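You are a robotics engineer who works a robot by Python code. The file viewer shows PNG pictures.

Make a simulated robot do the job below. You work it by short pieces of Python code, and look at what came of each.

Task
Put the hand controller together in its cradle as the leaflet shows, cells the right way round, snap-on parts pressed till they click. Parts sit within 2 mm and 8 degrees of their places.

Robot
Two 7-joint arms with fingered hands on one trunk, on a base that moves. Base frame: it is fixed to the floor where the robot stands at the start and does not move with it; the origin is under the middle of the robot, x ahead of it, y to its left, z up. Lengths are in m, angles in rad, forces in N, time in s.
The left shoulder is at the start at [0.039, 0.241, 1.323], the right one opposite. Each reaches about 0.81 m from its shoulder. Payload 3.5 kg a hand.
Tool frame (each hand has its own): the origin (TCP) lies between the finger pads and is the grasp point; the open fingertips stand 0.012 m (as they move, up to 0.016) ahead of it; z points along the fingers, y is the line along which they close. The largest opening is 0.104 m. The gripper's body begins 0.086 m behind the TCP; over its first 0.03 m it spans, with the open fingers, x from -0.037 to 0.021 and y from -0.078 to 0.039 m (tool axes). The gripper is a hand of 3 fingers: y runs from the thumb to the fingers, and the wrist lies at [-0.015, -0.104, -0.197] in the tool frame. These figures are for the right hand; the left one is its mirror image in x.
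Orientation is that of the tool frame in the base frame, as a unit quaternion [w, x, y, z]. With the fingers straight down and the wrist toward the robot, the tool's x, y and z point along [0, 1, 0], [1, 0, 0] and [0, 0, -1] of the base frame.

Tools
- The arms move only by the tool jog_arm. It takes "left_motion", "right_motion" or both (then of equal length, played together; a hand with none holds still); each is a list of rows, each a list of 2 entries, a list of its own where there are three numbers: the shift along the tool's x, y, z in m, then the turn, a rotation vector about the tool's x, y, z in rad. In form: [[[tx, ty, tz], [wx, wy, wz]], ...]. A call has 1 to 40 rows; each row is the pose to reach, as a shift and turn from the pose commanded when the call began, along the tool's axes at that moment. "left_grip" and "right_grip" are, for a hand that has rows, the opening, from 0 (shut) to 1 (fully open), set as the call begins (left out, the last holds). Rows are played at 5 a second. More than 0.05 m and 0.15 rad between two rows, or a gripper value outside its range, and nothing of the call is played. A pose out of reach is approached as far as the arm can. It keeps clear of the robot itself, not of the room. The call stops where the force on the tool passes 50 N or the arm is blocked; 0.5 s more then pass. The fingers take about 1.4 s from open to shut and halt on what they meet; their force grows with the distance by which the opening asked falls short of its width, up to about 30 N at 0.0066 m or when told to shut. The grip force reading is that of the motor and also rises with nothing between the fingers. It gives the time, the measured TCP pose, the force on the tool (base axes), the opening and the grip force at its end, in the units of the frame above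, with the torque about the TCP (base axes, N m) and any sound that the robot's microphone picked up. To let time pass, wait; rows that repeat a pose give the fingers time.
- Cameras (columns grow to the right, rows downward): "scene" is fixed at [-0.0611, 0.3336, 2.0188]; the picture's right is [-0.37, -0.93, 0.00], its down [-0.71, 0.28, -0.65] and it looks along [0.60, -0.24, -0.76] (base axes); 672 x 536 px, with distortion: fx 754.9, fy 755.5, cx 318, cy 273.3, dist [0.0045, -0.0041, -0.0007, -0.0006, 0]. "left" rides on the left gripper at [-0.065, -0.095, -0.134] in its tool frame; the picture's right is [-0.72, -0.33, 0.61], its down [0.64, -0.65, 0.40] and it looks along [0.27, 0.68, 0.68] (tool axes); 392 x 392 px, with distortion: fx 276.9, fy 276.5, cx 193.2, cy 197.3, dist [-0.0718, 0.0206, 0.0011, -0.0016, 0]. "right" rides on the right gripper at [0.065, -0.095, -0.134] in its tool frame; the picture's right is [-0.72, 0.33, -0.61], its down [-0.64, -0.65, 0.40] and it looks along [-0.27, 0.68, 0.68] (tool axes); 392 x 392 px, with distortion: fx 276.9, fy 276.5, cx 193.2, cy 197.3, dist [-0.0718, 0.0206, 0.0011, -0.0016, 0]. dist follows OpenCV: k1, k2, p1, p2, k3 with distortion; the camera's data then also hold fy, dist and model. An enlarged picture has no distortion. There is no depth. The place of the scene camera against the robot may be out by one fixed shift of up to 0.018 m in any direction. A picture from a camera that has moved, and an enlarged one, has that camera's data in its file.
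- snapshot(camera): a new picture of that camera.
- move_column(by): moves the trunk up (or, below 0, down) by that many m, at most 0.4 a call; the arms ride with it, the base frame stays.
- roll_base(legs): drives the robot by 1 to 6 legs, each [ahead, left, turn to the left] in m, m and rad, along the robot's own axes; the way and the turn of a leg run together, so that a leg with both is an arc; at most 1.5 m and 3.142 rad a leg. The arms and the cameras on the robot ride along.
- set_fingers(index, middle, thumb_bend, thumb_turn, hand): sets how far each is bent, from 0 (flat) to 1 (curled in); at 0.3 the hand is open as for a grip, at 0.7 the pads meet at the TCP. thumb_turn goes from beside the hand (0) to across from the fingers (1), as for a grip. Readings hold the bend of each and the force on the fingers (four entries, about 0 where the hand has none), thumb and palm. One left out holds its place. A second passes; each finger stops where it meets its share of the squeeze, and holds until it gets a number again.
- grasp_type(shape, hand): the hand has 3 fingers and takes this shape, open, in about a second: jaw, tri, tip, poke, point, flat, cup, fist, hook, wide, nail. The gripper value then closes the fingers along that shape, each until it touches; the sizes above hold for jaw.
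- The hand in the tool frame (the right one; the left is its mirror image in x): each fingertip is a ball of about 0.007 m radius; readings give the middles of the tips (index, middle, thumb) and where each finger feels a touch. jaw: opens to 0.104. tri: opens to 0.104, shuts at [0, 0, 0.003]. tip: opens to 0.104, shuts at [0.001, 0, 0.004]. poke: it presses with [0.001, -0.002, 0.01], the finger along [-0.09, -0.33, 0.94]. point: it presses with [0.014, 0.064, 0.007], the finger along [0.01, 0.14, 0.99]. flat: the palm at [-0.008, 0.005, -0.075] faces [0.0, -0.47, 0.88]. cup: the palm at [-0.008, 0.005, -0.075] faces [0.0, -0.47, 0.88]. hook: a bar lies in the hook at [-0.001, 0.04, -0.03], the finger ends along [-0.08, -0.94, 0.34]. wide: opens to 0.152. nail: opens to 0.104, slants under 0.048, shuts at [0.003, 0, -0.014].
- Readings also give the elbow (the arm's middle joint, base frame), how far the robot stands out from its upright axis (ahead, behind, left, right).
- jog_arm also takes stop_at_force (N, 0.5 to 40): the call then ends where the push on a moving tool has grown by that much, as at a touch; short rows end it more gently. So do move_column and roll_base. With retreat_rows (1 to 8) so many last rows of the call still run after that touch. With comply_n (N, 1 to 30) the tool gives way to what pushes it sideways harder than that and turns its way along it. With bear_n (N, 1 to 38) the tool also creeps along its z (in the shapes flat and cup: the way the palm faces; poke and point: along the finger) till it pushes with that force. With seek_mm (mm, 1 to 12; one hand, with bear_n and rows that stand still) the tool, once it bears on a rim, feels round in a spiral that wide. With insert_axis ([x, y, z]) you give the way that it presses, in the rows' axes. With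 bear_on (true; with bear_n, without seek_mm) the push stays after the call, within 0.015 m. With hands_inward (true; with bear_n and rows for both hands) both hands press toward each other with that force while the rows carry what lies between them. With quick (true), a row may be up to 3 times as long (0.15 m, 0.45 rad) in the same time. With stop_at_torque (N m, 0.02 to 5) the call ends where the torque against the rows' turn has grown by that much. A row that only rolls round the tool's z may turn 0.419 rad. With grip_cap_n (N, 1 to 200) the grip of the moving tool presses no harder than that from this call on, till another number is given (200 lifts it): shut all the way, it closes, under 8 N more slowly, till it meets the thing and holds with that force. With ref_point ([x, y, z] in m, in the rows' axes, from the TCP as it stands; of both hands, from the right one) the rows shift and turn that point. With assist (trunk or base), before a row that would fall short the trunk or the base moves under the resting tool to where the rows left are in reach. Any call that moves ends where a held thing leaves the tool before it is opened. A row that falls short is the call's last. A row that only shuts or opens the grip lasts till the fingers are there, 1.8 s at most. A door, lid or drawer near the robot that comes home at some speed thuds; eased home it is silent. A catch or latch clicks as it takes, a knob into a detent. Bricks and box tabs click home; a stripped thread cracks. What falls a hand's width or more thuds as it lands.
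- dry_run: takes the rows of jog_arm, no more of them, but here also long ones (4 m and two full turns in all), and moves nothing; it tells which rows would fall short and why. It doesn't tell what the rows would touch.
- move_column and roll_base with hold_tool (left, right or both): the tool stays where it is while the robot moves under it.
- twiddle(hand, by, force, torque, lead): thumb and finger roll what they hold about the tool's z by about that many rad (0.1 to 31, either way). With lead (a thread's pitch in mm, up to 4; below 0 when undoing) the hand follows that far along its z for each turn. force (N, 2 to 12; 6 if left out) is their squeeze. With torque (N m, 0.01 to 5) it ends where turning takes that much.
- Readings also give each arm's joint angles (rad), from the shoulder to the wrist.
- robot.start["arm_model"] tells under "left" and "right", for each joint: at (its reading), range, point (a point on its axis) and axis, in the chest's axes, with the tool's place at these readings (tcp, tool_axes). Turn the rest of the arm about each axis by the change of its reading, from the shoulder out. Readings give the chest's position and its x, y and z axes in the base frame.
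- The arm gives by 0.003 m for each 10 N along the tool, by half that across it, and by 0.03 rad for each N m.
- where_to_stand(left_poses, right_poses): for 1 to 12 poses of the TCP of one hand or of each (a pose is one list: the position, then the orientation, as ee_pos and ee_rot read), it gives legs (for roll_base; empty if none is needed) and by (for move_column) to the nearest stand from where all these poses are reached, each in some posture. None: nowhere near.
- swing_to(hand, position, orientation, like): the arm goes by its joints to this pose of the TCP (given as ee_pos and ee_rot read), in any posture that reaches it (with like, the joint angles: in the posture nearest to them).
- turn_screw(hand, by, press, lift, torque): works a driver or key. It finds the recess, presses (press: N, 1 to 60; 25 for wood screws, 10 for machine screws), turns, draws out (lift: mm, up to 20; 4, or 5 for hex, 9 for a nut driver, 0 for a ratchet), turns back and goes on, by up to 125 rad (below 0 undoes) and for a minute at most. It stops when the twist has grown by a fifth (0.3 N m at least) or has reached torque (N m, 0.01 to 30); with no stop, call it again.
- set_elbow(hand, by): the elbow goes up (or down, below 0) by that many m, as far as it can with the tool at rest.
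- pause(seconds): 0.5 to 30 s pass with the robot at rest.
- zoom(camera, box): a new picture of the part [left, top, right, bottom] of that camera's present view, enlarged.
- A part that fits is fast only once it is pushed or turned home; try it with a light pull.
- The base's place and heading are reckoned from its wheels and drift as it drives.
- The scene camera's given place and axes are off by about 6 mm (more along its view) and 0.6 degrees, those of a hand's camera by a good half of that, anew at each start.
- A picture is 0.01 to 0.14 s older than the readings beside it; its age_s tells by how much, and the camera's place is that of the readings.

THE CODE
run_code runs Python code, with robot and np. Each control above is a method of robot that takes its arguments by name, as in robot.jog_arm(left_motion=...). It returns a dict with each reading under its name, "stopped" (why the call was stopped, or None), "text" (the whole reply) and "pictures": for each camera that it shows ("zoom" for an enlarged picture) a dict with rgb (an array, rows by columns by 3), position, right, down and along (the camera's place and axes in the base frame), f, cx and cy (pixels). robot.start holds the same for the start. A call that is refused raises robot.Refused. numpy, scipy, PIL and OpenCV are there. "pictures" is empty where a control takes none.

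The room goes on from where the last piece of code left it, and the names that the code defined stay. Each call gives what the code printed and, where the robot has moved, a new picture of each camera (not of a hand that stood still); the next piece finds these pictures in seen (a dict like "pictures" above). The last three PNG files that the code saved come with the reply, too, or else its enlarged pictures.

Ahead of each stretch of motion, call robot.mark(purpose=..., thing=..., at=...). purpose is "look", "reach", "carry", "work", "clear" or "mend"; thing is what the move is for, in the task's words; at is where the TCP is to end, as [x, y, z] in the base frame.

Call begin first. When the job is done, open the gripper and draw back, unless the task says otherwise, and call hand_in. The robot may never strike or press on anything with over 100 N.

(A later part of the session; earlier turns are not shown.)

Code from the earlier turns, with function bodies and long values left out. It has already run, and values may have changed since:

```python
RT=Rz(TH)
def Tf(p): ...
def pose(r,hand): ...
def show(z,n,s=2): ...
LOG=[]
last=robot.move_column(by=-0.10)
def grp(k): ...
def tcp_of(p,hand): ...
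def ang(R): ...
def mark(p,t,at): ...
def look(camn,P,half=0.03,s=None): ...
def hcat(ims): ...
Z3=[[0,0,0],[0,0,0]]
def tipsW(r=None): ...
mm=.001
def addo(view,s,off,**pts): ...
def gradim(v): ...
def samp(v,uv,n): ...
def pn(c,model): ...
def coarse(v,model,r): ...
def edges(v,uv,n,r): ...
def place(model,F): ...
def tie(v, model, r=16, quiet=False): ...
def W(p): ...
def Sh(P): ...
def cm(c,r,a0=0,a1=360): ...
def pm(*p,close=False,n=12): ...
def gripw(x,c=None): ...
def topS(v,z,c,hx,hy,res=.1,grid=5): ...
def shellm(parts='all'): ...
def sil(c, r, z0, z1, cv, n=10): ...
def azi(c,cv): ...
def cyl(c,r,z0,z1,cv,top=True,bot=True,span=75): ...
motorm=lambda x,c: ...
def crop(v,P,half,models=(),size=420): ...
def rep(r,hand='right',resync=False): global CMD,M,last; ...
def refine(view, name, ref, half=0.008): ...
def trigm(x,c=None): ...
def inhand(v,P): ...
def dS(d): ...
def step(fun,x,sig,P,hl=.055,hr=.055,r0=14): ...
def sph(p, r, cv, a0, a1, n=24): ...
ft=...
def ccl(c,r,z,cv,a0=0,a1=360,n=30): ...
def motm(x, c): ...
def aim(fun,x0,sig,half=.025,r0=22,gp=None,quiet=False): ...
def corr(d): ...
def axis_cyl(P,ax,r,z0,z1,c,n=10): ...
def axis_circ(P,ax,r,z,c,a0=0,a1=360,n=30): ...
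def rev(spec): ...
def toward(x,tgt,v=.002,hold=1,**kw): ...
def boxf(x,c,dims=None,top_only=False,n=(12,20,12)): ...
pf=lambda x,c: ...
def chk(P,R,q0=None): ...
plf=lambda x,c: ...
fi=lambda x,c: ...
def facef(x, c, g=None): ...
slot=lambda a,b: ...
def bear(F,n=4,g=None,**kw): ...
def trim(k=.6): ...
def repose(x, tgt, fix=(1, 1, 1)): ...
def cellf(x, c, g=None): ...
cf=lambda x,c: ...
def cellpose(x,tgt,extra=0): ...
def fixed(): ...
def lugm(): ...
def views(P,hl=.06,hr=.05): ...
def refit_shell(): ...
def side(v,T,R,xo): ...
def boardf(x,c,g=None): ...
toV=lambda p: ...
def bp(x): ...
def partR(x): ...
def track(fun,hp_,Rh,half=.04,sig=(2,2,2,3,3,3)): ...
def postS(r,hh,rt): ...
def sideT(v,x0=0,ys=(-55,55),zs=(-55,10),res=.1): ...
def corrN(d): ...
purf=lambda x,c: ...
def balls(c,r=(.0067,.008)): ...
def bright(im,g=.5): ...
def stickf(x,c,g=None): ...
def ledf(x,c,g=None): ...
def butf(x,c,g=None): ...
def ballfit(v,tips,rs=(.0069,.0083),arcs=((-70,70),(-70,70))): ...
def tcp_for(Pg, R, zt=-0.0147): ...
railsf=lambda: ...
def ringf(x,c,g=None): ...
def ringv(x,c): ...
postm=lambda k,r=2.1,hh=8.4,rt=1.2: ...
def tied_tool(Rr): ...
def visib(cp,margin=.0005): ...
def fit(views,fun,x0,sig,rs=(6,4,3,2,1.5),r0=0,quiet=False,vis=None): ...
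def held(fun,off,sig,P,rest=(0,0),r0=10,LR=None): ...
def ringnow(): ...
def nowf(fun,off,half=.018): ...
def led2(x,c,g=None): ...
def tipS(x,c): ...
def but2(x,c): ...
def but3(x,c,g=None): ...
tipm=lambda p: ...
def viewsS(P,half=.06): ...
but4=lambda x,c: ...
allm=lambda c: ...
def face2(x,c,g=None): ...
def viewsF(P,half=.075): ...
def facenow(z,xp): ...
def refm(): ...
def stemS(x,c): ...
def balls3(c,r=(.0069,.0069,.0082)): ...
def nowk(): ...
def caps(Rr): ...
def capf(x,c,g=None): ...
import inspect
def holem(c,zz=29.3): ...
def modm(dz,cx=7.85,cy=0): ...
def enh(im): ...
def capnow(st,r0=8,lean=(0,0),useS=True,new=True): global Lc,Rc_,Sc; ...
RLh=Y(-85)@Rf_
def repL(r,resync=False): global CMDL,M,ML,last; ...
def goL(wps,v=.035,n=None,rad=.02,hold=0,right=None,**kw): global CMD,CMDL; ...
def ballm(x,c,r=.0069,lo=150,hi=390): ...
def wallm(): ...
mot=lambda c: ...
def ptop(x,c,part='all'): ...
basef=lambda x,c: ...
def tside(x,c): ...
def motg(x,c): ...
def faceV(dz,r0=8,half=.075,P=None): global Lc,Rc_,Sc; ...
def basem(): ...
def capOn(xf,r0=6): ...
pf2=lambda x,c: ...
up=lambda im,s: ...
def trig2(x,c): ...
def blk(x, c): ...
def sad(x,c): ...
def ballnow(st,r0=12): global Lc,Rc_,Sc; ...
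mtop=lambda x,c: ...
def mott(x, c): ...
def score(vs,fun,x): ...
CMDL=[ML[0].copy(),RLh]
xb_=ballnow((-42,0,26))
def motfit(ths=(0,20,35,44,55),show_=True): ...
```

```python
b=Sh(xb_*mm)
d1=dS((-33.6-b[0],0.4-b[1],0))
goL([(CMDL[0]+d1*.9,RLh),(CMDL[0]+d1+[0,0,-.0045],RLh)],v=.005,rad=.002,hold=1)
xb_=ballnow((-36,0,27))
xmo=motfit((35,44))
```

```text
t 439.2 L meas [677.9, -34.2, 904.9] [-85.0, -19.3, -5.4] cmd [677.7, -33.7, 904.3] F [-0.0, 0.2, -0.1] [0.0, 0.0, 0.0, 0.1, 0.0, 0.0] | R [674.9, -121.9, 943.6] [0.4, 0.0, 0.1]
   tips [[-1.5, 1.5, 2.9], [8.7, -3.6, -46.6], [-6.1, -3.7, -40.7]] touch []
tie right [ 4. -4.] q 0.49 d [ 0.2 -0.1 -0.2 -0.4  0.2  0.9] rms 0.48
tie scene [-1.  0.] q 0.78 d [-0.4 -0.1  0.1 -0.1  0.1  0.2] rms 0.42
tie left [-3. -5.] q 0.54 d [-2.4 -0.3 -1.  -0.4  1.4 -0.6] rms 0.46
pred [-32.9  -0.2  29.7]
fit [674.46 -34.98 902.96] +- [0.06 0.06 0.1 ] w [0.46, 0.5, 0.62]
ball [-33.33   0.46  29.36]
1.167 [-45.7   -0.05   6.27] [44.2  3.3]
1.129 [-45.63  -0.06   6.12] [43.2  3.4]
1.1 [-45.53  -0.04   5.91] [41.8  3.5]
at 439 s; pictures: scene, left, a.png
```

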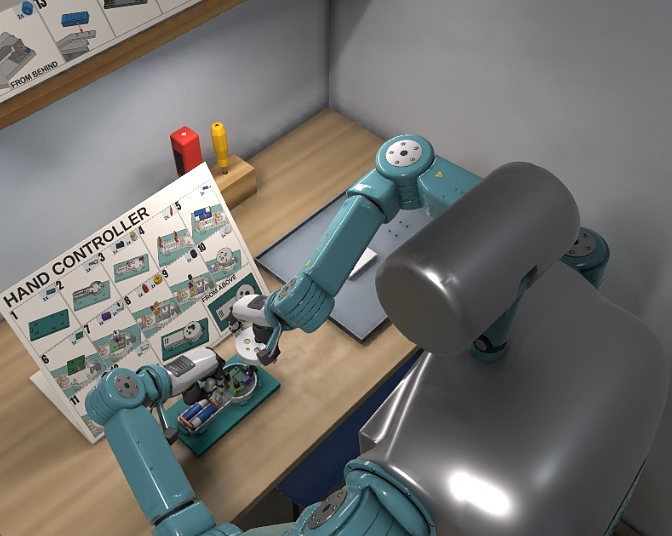

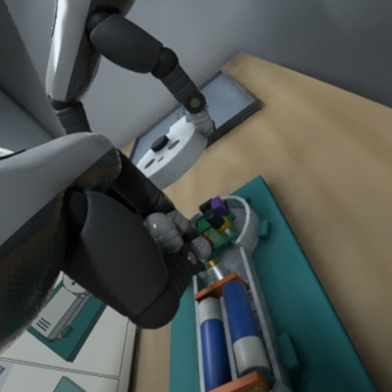

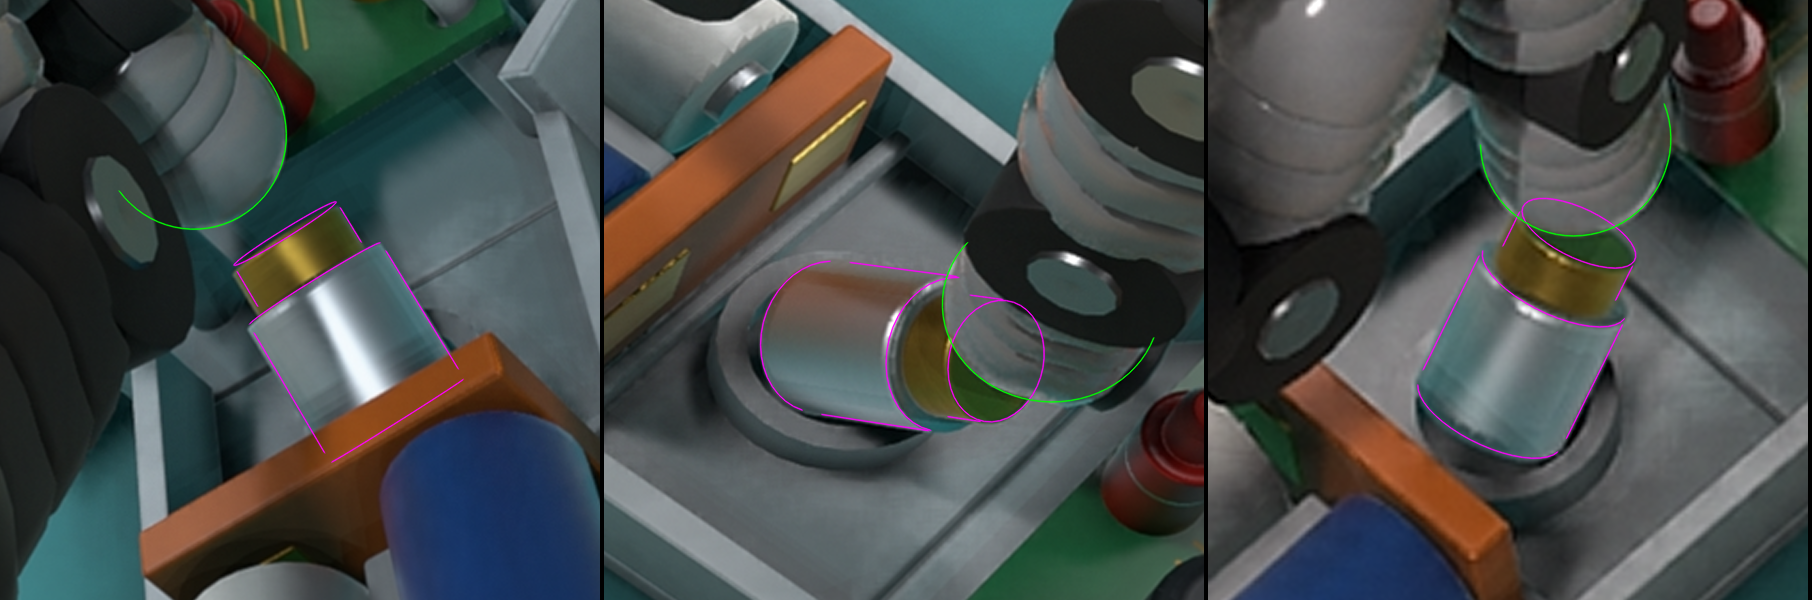

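```python
goL([(CMDL[0]+dS((0,0,-2.8)),RLh),(CMDL[0]+dS((-6.0,0,-2.8)),RLh)],v=.002,rad=.001,hold=1)
xb_=ballnow((-40,0,27))
xmo=motfit((0,10,19,28,35,44))
```

```text
t 441.0 L meas [678.0, -27.4, 902.3] [-85.0, -19.3, -5.3] cmd [677.7, -27.7, 901.5] F [0.3, -0.9, 1.1] [0.5, 0.1, 0.0, 0.0, 0.0, 0.1] | R [674.9, -122.1, 943.6] [0.5, 0.9, -0.5]
   tips [[-1.5, 1.5, 2.9], [8.7, -3.6, -46.6], [-6.1, -3.7, -40.7]] touch [[-1.3, -3.3, 8.5], None, None]
tie right [ 5. -4.] q 0.48 d [ 0.1 -0.  -0.1 -0.3  0.2  0.8] rms 0.50
tie scene [-1.  0.] q 0.78 d [-0.5 -0.2  0.2 -0.1  0.1  0.1] rms 0.42
tie left [ 3. -7.] q 0.56 d [-1.1 -0.2 -0.7 -0.4  0.9  0.4] rms 0.47
pred [-39.6  -0.1  27.1]
fit [675.38 -28.55 900.25] +- [0.05 0.06 0.08] w [0.59, 0.53, 0.52]
ball [-39.76   1.41  26.65]
0.888 [-46.09  -0.33   5.53] [24.4 13.3]
0.742 [-45.56   0.05   4.6 ] [23.1 12.3]
0.68 [-44.69   0.61   3.94] [11.2 -2.9]
at 441 s; pictures: scene, left, a.png
```

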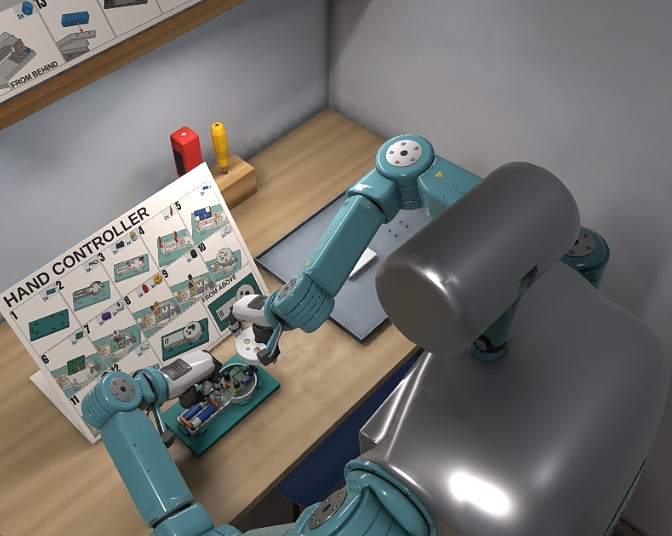

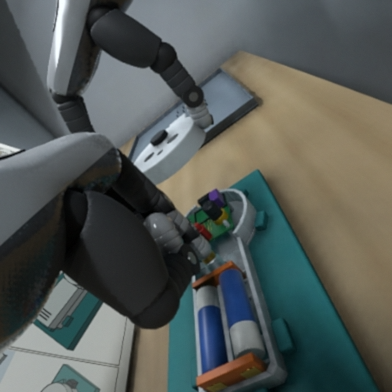

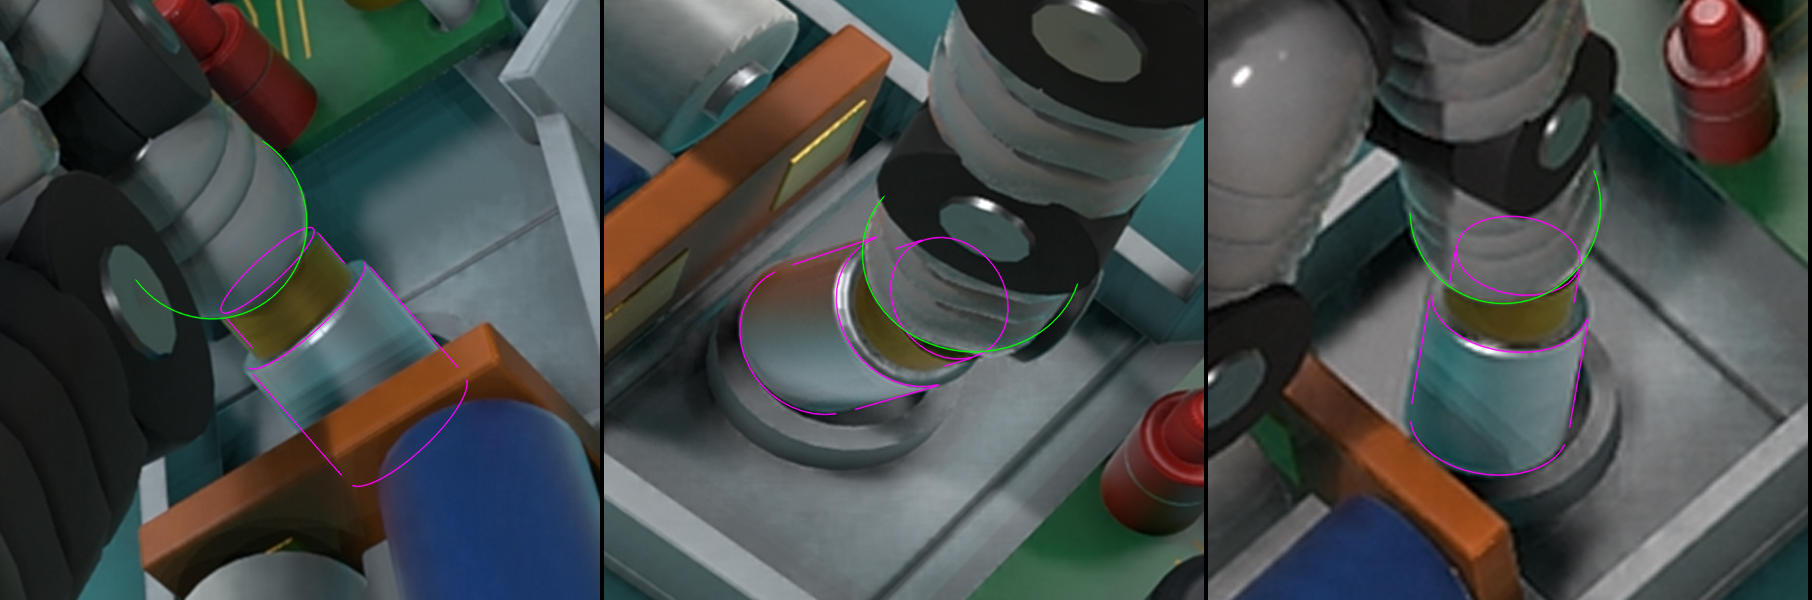

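```python
goL([(CMDL[0]+dS((-1.5,-.3,2.0)),RLh),(CMDL[0]+dS((-4.8,-1.0,3.6)),RLh)],v=.002,rad=.001,hold=1)
xb_=ballnow((-44,0,28))
xmo=motfit((0,6,12,18,24))
```

```text
t 442.5 L meas [676.6, -23.1, 905.6] [-85.0, -19.4, -5.4] cmd [676.7, -22.9, 905.1] F [0.5, -0.2, -1.1] [0.0, 0.1, 0.1, 0.0, 0.0, 0.1] | R [674.9, -121.9, 943.5] [0.5, -0.2, -0.6]
   tips [[-2.2, -1.5, 2.5], [8.7, -3.6, -46.6], [-6.1, -3.7, -40.7]] touch []
tie right [ 4. -4.] q 0.48 d [ 0.2 -0.1 -0.1 -0.4  0.3  0.8] rms 0.46
tie scene [-1.  0.] q 0.76 d [-0.6 -0.   0.3 -0.1  0.1  0.2] rms 0.42
tie left [-2. -6.] q 0.58 d [-2.2 -0.5 -0.9  0.7  1.4 -1.4] rms 0.45
pred [-44.   -1.5  30.4]
fit [672.92 -22.37 903.34] +- [0.06 0.05 0.09] w [0.42, 0.44, 0.63]
ball [-45.94  -1.02  29.74]
0.564 [-44.3    0.17   4.49] [  4.8 -42. ]
0.559 [-44.56  -0.33   6.25] [24.8  6.2]
0.497 [-44.16  -0.26   5.21] [  3.5 -24.3]
at 443 s; pictures: scene, left, a.png
```

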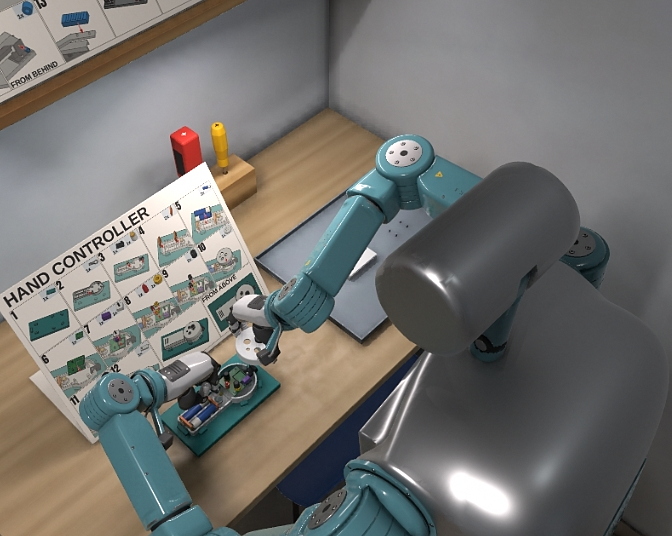

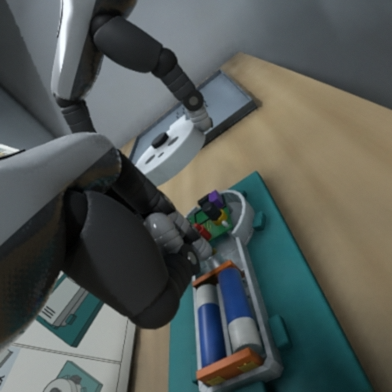

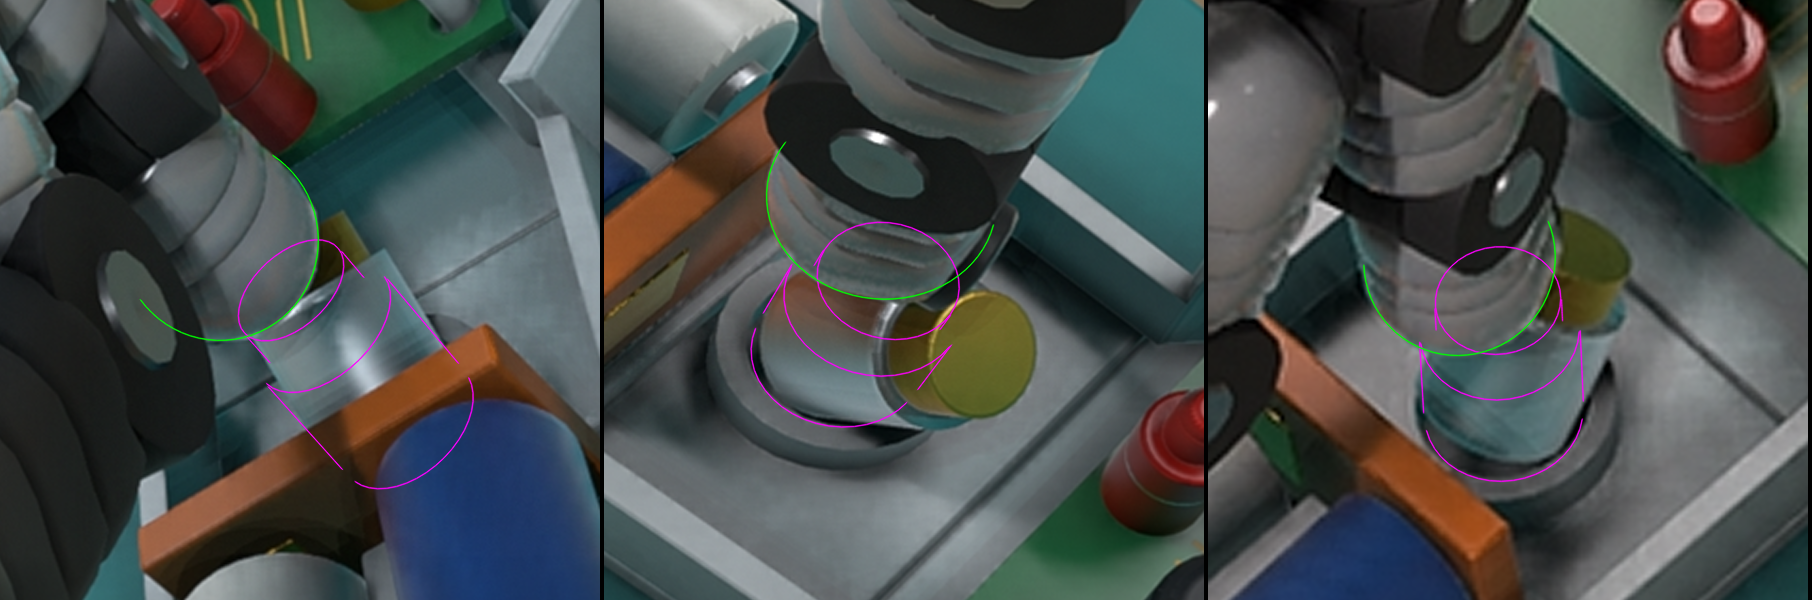

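```python
xmo=motfit((28,32,36,40))
```

```text
1.155 [-45.54   0.27   5.66] [39.8 -0.5]
1.129 [-45.47   0.3    5.6 ] [39.2 -0.8]
1.056 [-45.4    0.32   5.47] [37.8 -0. ]
at 443 s; pictures: a.png
```

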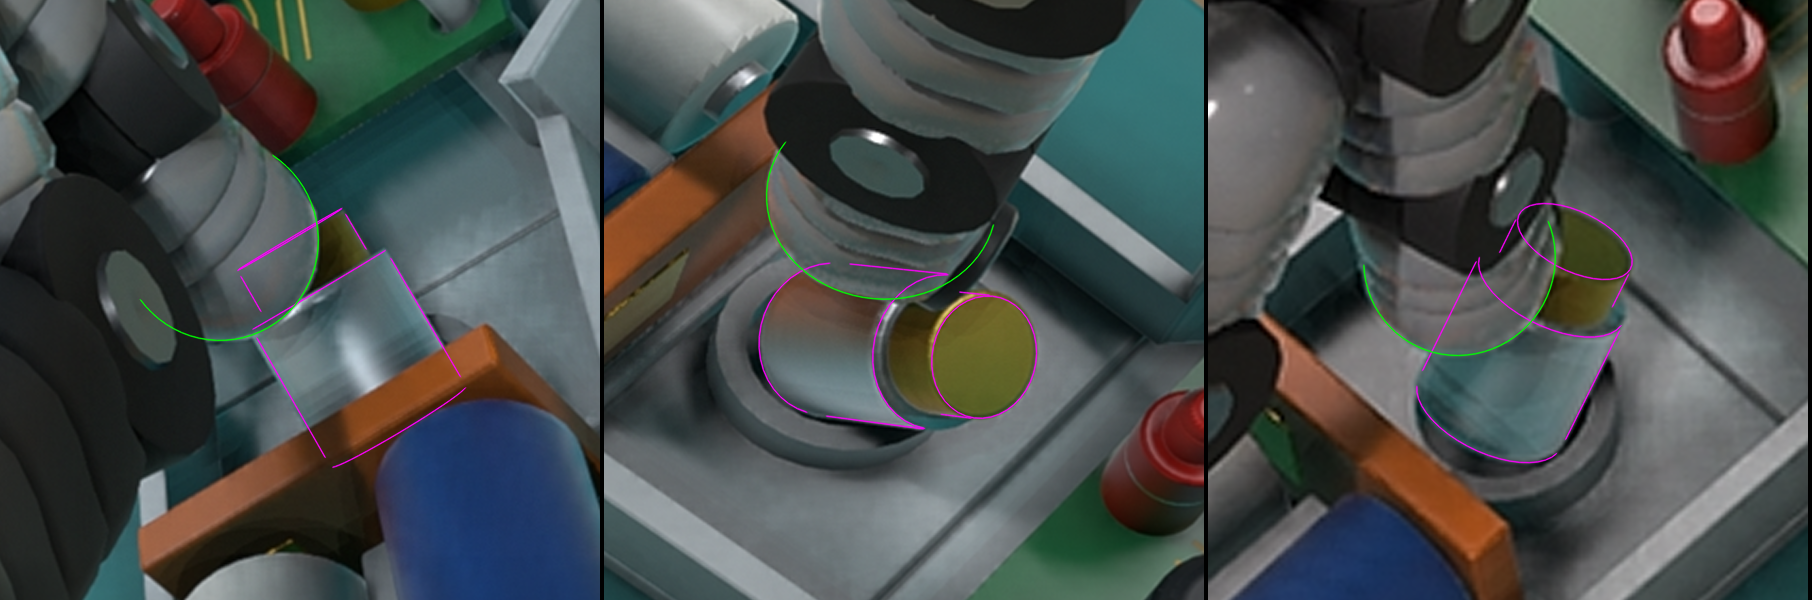

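```python
b=Sh(xb_*mm)
d1=dS((-38.6-b[0],0.2-b[1],0))
goL([(CMDL[0]+d1*.15+[0,0,.0015],RLh),(CMDL[0]+d1+[0,0,.0012],RLh),(CMDL[0]+d1+[0,0,-.001],RLh)],v=.003,rad=.001,hold=1)
xb_=ballnow((-40,0,27))
xmo=motfit((36,40,44))
```

```text
t 444.3 L meas [677.4, -30.5, 904.1] [-85.0, -19.3, -5.3] cmd [677.9, -30.3, 904.1] F [0.3, 0.3, 1.1] [0.0, 0.1, 0.1, 0.0, 0.0, 0.0] | R [674.9, -122.0, 943.5] [-0.4, 0.5, -0.9]
   tips [[-2.2, -1.5, 2.5], [8.7, -3.6, -46.6], [-6.1, -3.7, -40.7]] touch []
tie right [ 4. -5.] q 0.48 d [ 0.1 -0.1 -0.1 -0.4  0.3  0.8] rms 0.49
tie scene [-1.  0.] q 0.76 d [-0.5 -0.1  0.2 -0.1  0.1  0.2] rms 0.41
tie left [ 0. -3.] q 0.58 d [-1.6 -0.5 -0.1 -0.3  1.3 -1.1] rms 0.48
pred [-36.5  -0.8  28.9]
fit [673.94 -30.32 901.76] +- [0.06 0.08 0.09] w [0.65, 0.27, 0.64]
ball [-37.99  -0.04  28.16]
1.169 [-45.63   0.25   5.81] [40.4 -0.7]
1.152 [-45.51   0.24   5.87] [39.8 -1.1]
1.092 [-45.7    0.19   5.82] [40.9  0.1]
at 444 s; pictures: scene, left, a.png
```

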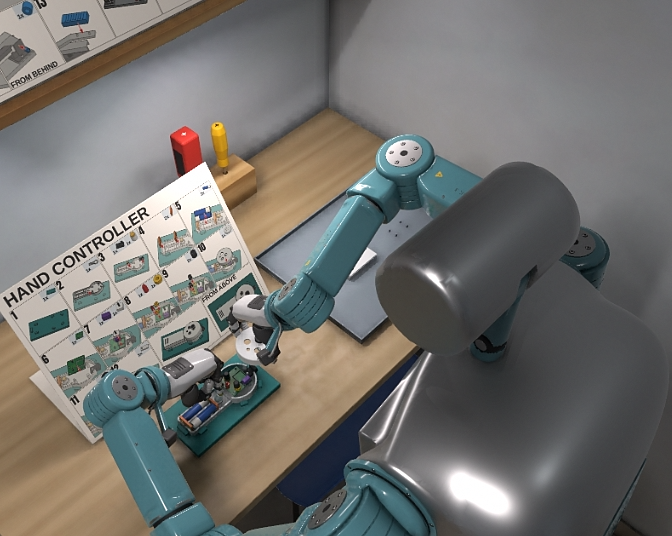

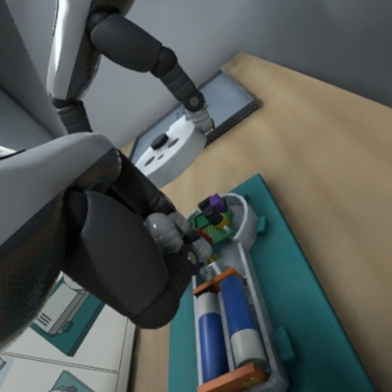

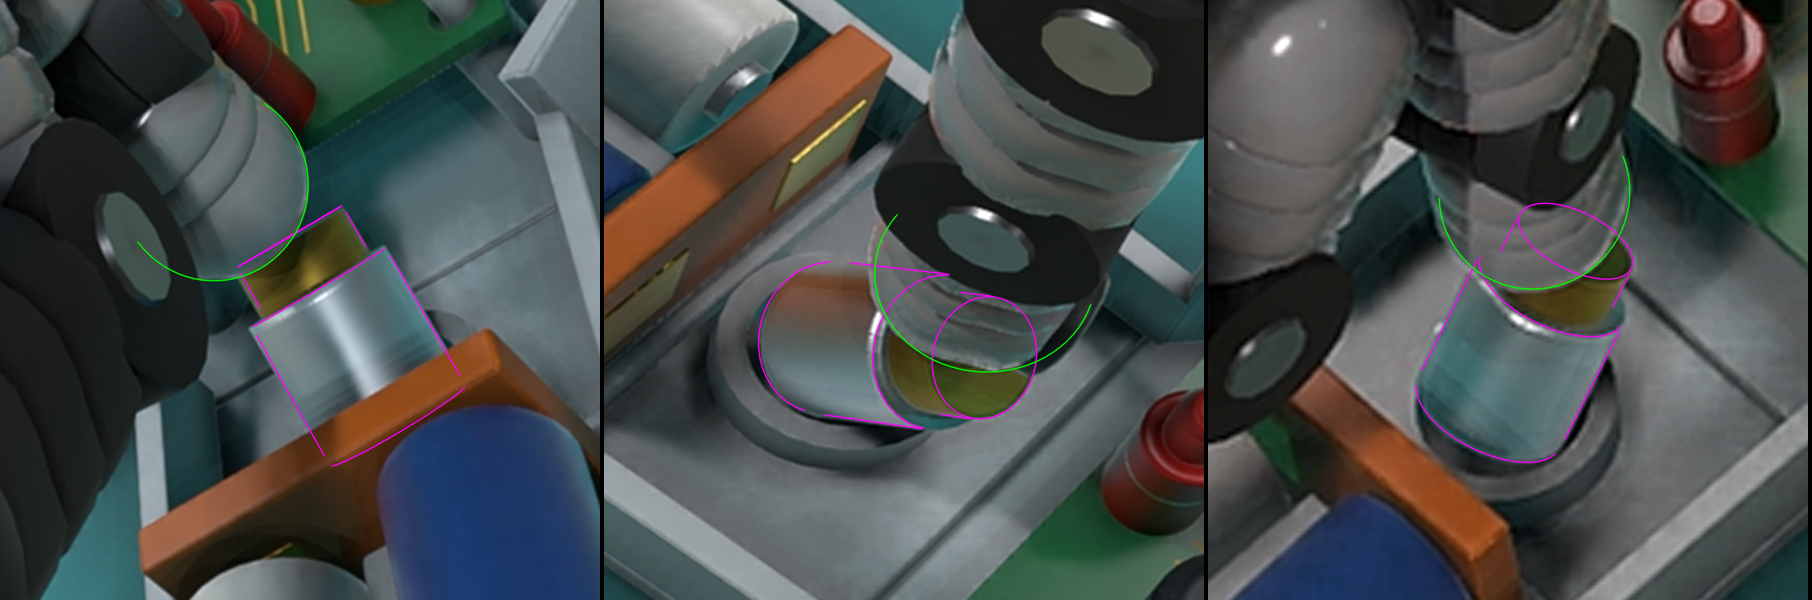

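```python
def rowsL(offs):
    global CMDL
    rows=[[(CMDL[1].T@dS(o)).tolist(),[0,0,0]] for o in offs];r=robot.jog_arm(left_motion=rows)
    CMDL=[CMDL[0]+dS(offs[-1]),CMDL[1]];return repL(r,resync=bool(r['stopped']))
offs=[(0,0,-1.0),(-.5,0,-1.9),(-1.8,0,-1.9),(-3.0,0,-2.0),(-3.8,.9,-2.1),(-4.4,.9,-2.2),(-5.0,-.9,-2.3),(-5.6,-.9,-2.4),(-6.1,.6,-2.5),(-6.5,.2,-2.6),(-6.5,.2,-2.6)]
rowsL(offs)
xb_=ballnow((-44,0,26))
xmo=motfit((0,8,14,20,26,32))
```

```text
t 446.7 L meas [678.4, -23.9, 902.5] [-85.1, -19.3, -5.4] cmd [678.1, -23.8, 901.5] F [-0.6, -0.3, -0.4] [0.0, 0.0, 0.0, 0.1, 0.0, 0.1] | R [674.8, -122.0, 943.5] [0.6, -0.1, -0.2]
   tips [[-2.0, 0.5, 2.4], [8.7, -3.6, -46.6], [-6.1, -3.7, -40.7]] touch []
tie right [ 3. -4.] q 0.47 d [ 0.3 -0.  -0.2 -0.6  0.3  0.9] rms 0.48
tie scene [-1.  0.] q 0.77 d [-0.5 -0.1  0.2 -0.1  0.1  0.2] rms 0.42
tie left [-2. -6.] q 0.58 d [-2.  -0.  -0.7 -0.1  1.2 -0.6] rms 0.47
pred [-43.1   0.3  27.3]
fit [675.02 -24.01 900.27] +- [0.06 0.06 0.08] w [0.53, 0.42, 0.51]
ball [-44.29   1.07  26.67]
1.03 [-43.89   0.16   3.16] [ 0.4 -0.5]
0.934 [-44.03   0.23   3.4 ] [  1.  -11.1]
0.787 [-44.28   0.67   3.06] [ 7. -3.]
at 447 s; pictures: scene, left, a.png
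```

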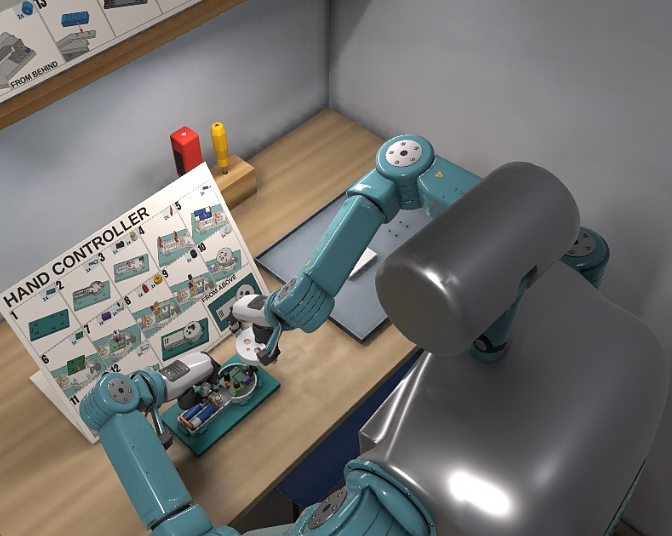

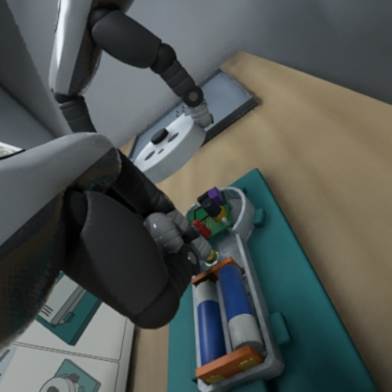

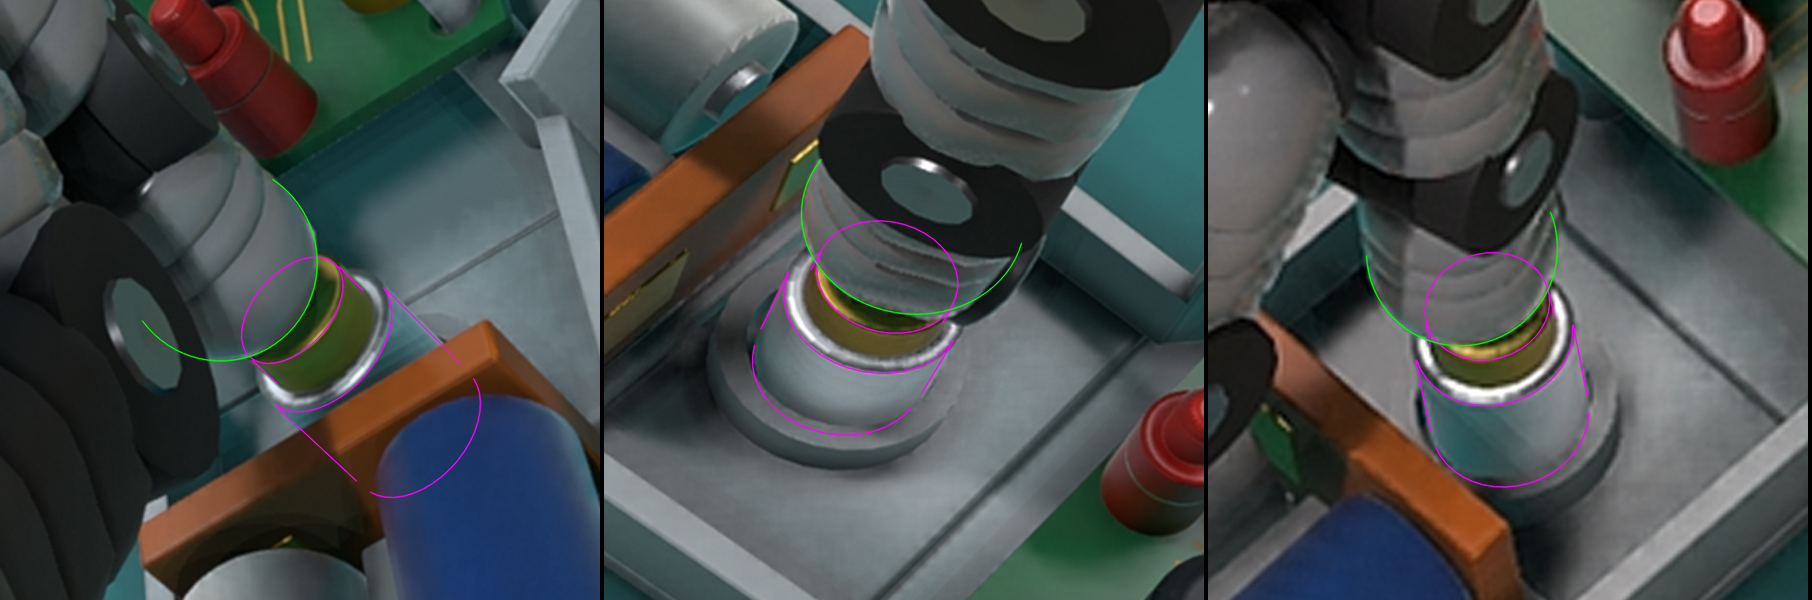

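```python
mark('work','motor',ML[0]+[0,0,-.003])
row=[(CMDL[1].T@dS((0.4,-.8,0))).tolist(),[0,0,0]]
repL(robot.jog_arm(left_motion=[row]*6,bear_n=7));print(last['left_wrist_force'])
xb_=ballnow((-44,0,25))
xmo=motfit((0,3))
```

```text
t 448.2 L meas [677.2, -23.4, 897.9] [-85.0, -19.5, -5.3] cmd [678.1, -23.8, 901.5] F [0.7, 0.7, 5.6] [6.3, 0.0, 0.0, 0.1, 0.0, 0.0] | R [674.6, -121.9, 943.7] [0.6, 0.2, -1.3]
   tips [[-2.0, 0.5, 2.4], [8.7, -3.6, -46.6], [-6.1, -3.7, -40.7]] touch [[-1.5, -0.8, 7.5], None, None]
   >> heard: snap
[-0.4, 0.4, 6.2]
tie right [ 4. -4.] q 0.47 d [ 0.1 -0.  -0.1 -0.3  0.   0.7] rms 0.46
tie scene [-1.  0.] q 0.72 d [-0.5 -0.1  0.2 -0.1  0.1  0.1] rms 0.42
tie left [ 3. -3.] q 0.57 d [-1.9  0.2 -0.6 -1.1  2.1 -1.9] rms 0.54
pred [-43.6  -0.8  22.7]
fit [674.17 -24.11 896.46] +- [0.07 0.07 0.09] w [0.55, 0.35, 0.52]
ball [-44.2    0.22  22.86]
0.687 [-44.    -0.03   2.24] [-1.1  1. ]
0.654 [-44.45   0.1    2.31] [4.6 2.7]
0.644 [-44.29   0.15   2.92] [1. 3.]
at 448 s; pictures: scene, left, a.png
```

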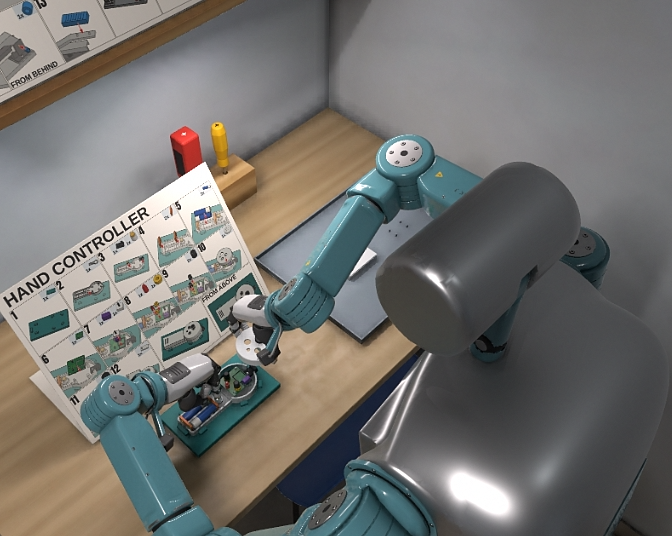

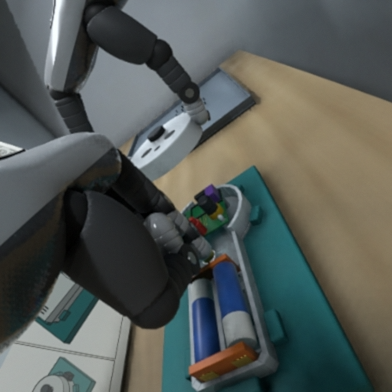

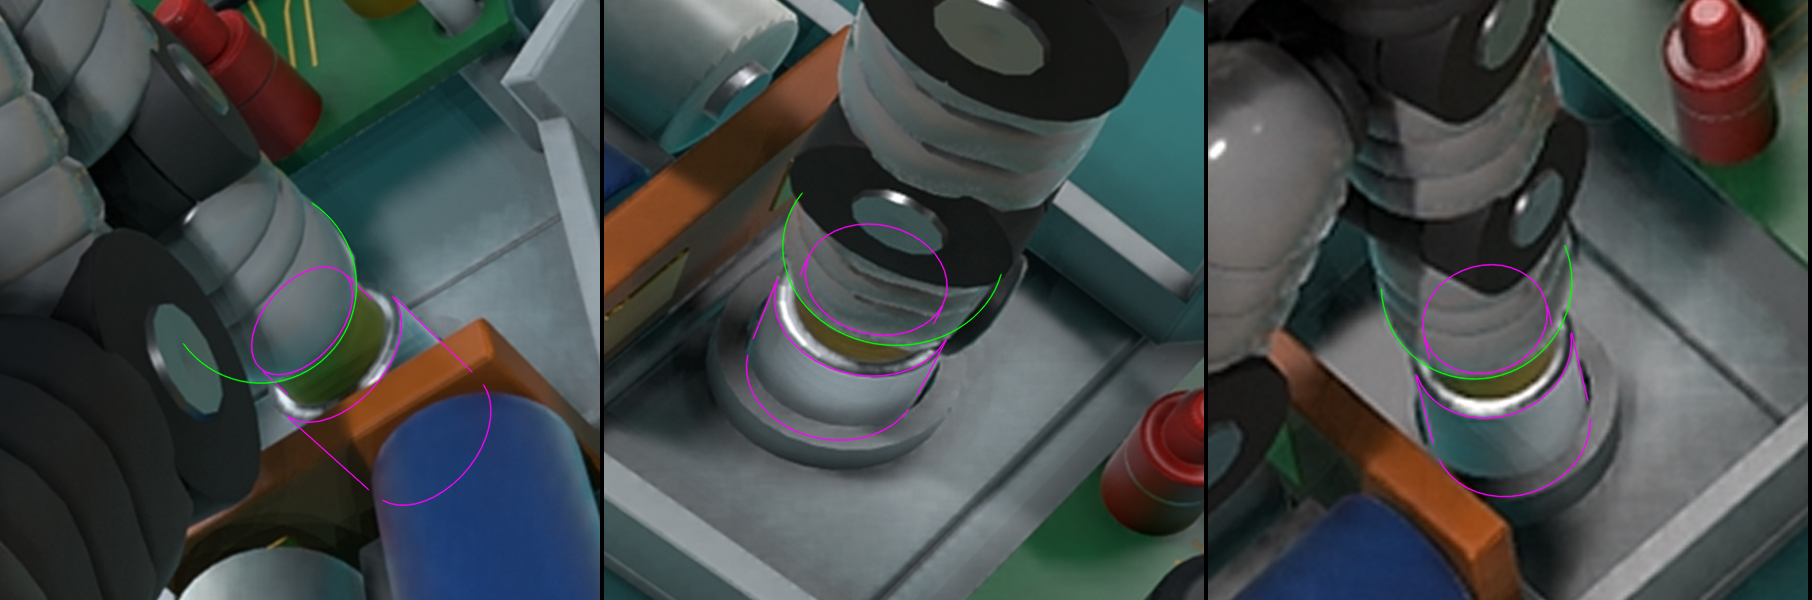

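```python
b=Sh(xb_*mm);CMDL=[ML[0]+[0,0,-.002],RLh]
d1=dS((-113.3-b[0],-0.1-b[1],0))
mark('work','contact plate',CMDL[0]+d1+[0,0,.004])
goL([(CMDL[0]+[0,0,.018],RLh),(CMDL[0]+d1+[0,0,.018],RLh),(CMDL[0]+d1+[0,0,.0115],RLh)],v=.014,rad=.005,hold=1)
def ballnow2(st):
    global Lc,Rc_,Sc
    Pb=W(st)
    S=look('scene',W((-85,0,12)),.075,6);S['d']=np.zeros(6);tie(S,shellm('walls'),5)
    L=look('left',W((-90,0,12)),.07,5);T,R=tcp_of(L,'left');L['d']=np.r_[ML[0]-T,0,0,0]+np.array([-1.5,0,-.5,0,1,-1])*mm;tie(L,shellm('walls'),16)
    Lc,Sc=L,S
    b0=(ML[0]+ML[1]@np.array([-.0019,.0016,.0033]))*1000+[-1.8,2.3,.3];print('pred',Sh(b0*mm).round(1))
    xb_=fit([L,S],ballm,b0,[2,2,2],r0=12);print('ball',Sh(xb_*mm).round(2))
    p2=fit([L,S],lambda x,c:ptop(x,c,'near'),np.r_[W((-113.4,0,20.0))*1000,0,0,0],[1,1,1,1,1,1],r0=4);print('plate2',Sh(p2[:3]*mm))
    show(hcat([crop(v,Pb+[0,0,-.005],.024,[lambda c:ptop(p2,c),lambda c:ballm(xb_,c)],700) for v in (L,S)]),'a',1)
    return xb_,p2
xb_,p2=ballnow2((-113,0,28))
```

```text
t 450.4 L meas [676.4, 44.5, 907.4] [-85.0, -19.3, -5.4] cmd [676.6, 45.7, 907.4] F [0.4, -0.3, 0.7] [0.0, 0.0, 0.0, 0.0, 0.0, 0.0] | R [674.9, -122.0, 943.6] [-0.2, -0.2, 0.2]
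   tips [[-2.1, 1.2, 3.0], [8.7, -3.6, -46.6], [-6.1, -3.7, -40.7]] touch []
tie scene [-1.  0.] q 0.72 d [-0.5 -0.1  0.1 -0.1  0.1  0.1] rms 0.36
tie left [-1. -4.] q 0.66 d [-2.5  0.6 -1.2  1.1  2.1 -0.3] rms 0.46
pred [-112.4   -1.    31.7]
fit [672.36  43.98 905.09] +- [0.1  0.15 0.15] w [0.6, 0.5]
ball [-112.3    -1.23   31.49]
fit [673.91  45.01 893.82   0.75  -0.63   0.63] +- [0.09 0.18 0.19 0.81 0.83 0.87] w [0.57, 0.71]
plate2 [-113.321     0.3223   20.2152]
at 450 s; pictures: scene, left, a.png
```

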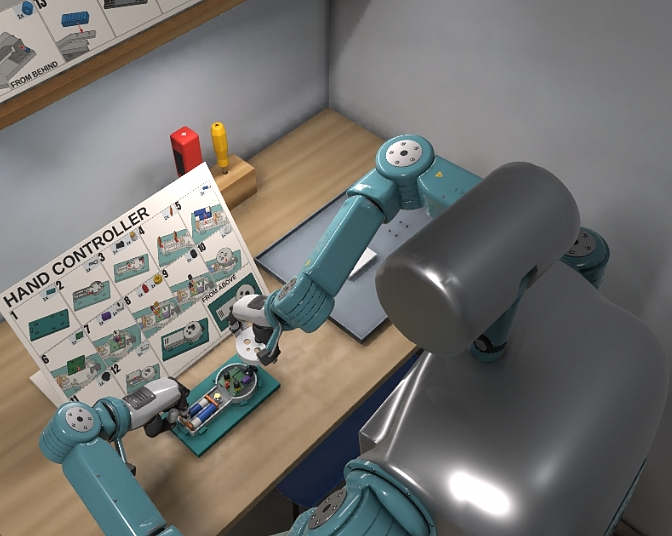

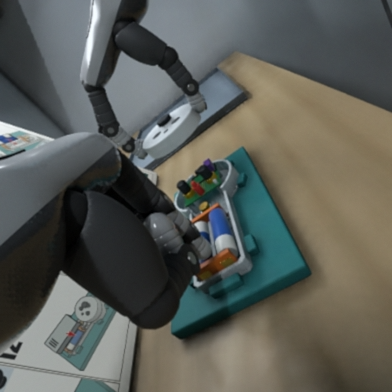

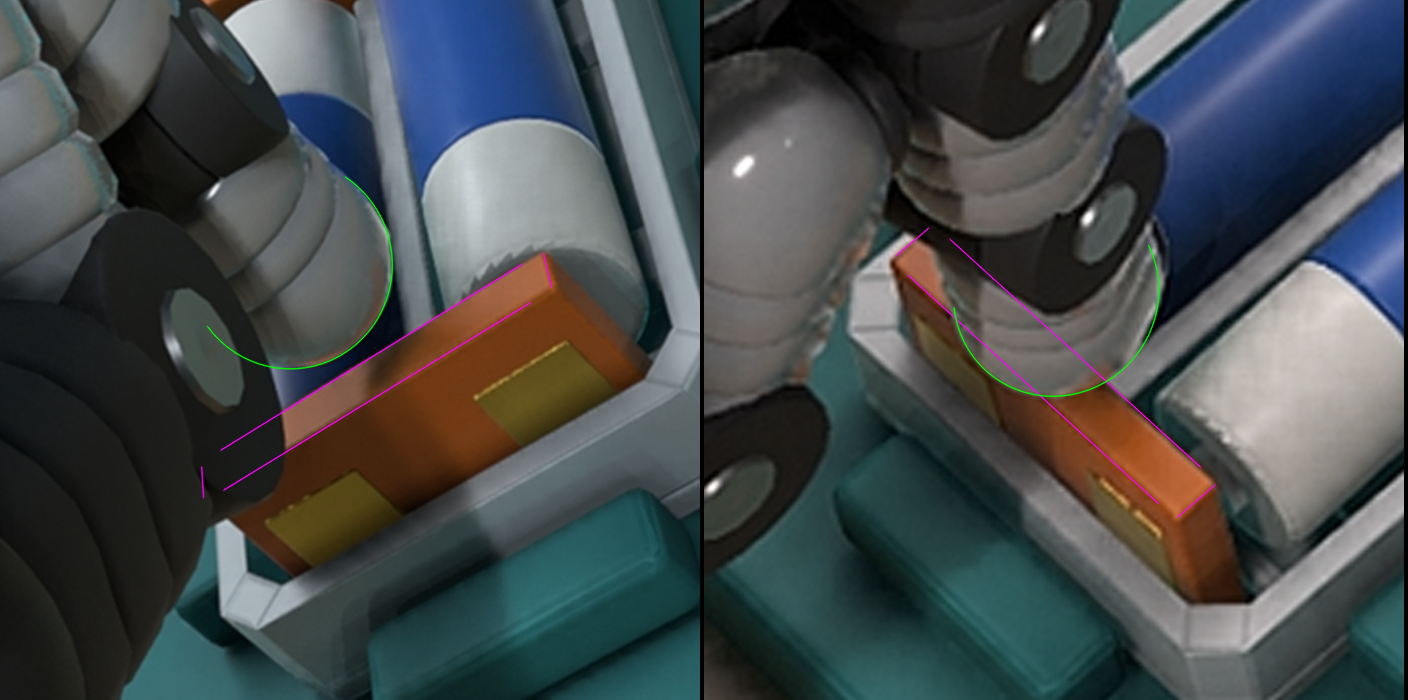

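```python
d=dS((-0.5,1.3,0))
goL([(CMDL[0]+d+[0,0,-.002],RLh),(CMDL[0]+d+[0,0,-.0042],RLh)],n=3,rad=.0005)
repL(robot.jog_arm(left_motion=[Z3]*6,bear_n=7));print(last['left_wrist_force'])
xb_,p2=ballnow2((-113,0,26))
```

```text
t 451.4 L meas [677.9, 45.2, 902.3] [-84.9, -19.3, -5.4] cmd [677.9, 46.2, 903.2] F [-0.2, 0.1, -0.1] [0.2, 0.0, 0.0, 0.0, 0.1, 0.0] | R [674.9, -122.0, 943.6] [-1.4, -0.4, -0.3]
   tips [[-2.1, 1.2, 3.0], [8.7, -3.6, -46.6], [-6.1, -3.7, -40.7]] touch []
t 452.8 L meas [678.1, 45.1, 900.4] [-85.0, -19.5, -5.3] cmd [677.9, 46.2, 903.2] F [-0.8, 0.3, 5.0] [5.9, 0.0, 0.0, 0.0, 0.0, 0.0] | R [674.5, -122.1, 943.7] [-0.0, -0.3, -0.2]
   tips [[-2.1, 1.2, 3.0], [8.7, -3.6, -46.6], [-6.1, -3.7, -40.7]] touch [[1.2, 1.5, 8.8], None, None]
   >> heard: snap
[-1.2, -0.1, 5.5]
tie scene [-1. -1.] q 0.71 d [-0.5 -0.1  0.  -0.1  0.1  0.2] rms 0.41
tie left [ 0. -5.] q 0.71 d [-1.3 -0.2 -0.2  1.1  1.2 -0.1] rms 0.49
pred [-113.     0.7   24.7]
fit [674.84  44.21 897.91] +- [0.11 0.15 0.16] w [0.52, 0.49]
ball [-112.52    1.24   24.31]
fit [674.07  44.71 892.76   0.82  -0.45   0.77] +- [0.09 0.18 0.18 0.8  0.81 0.84] w [0.66, 0.7]
plate2 [-113.0233    0.4754   19.1601]
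at 454 s; pictures: scene, left, a.png
```

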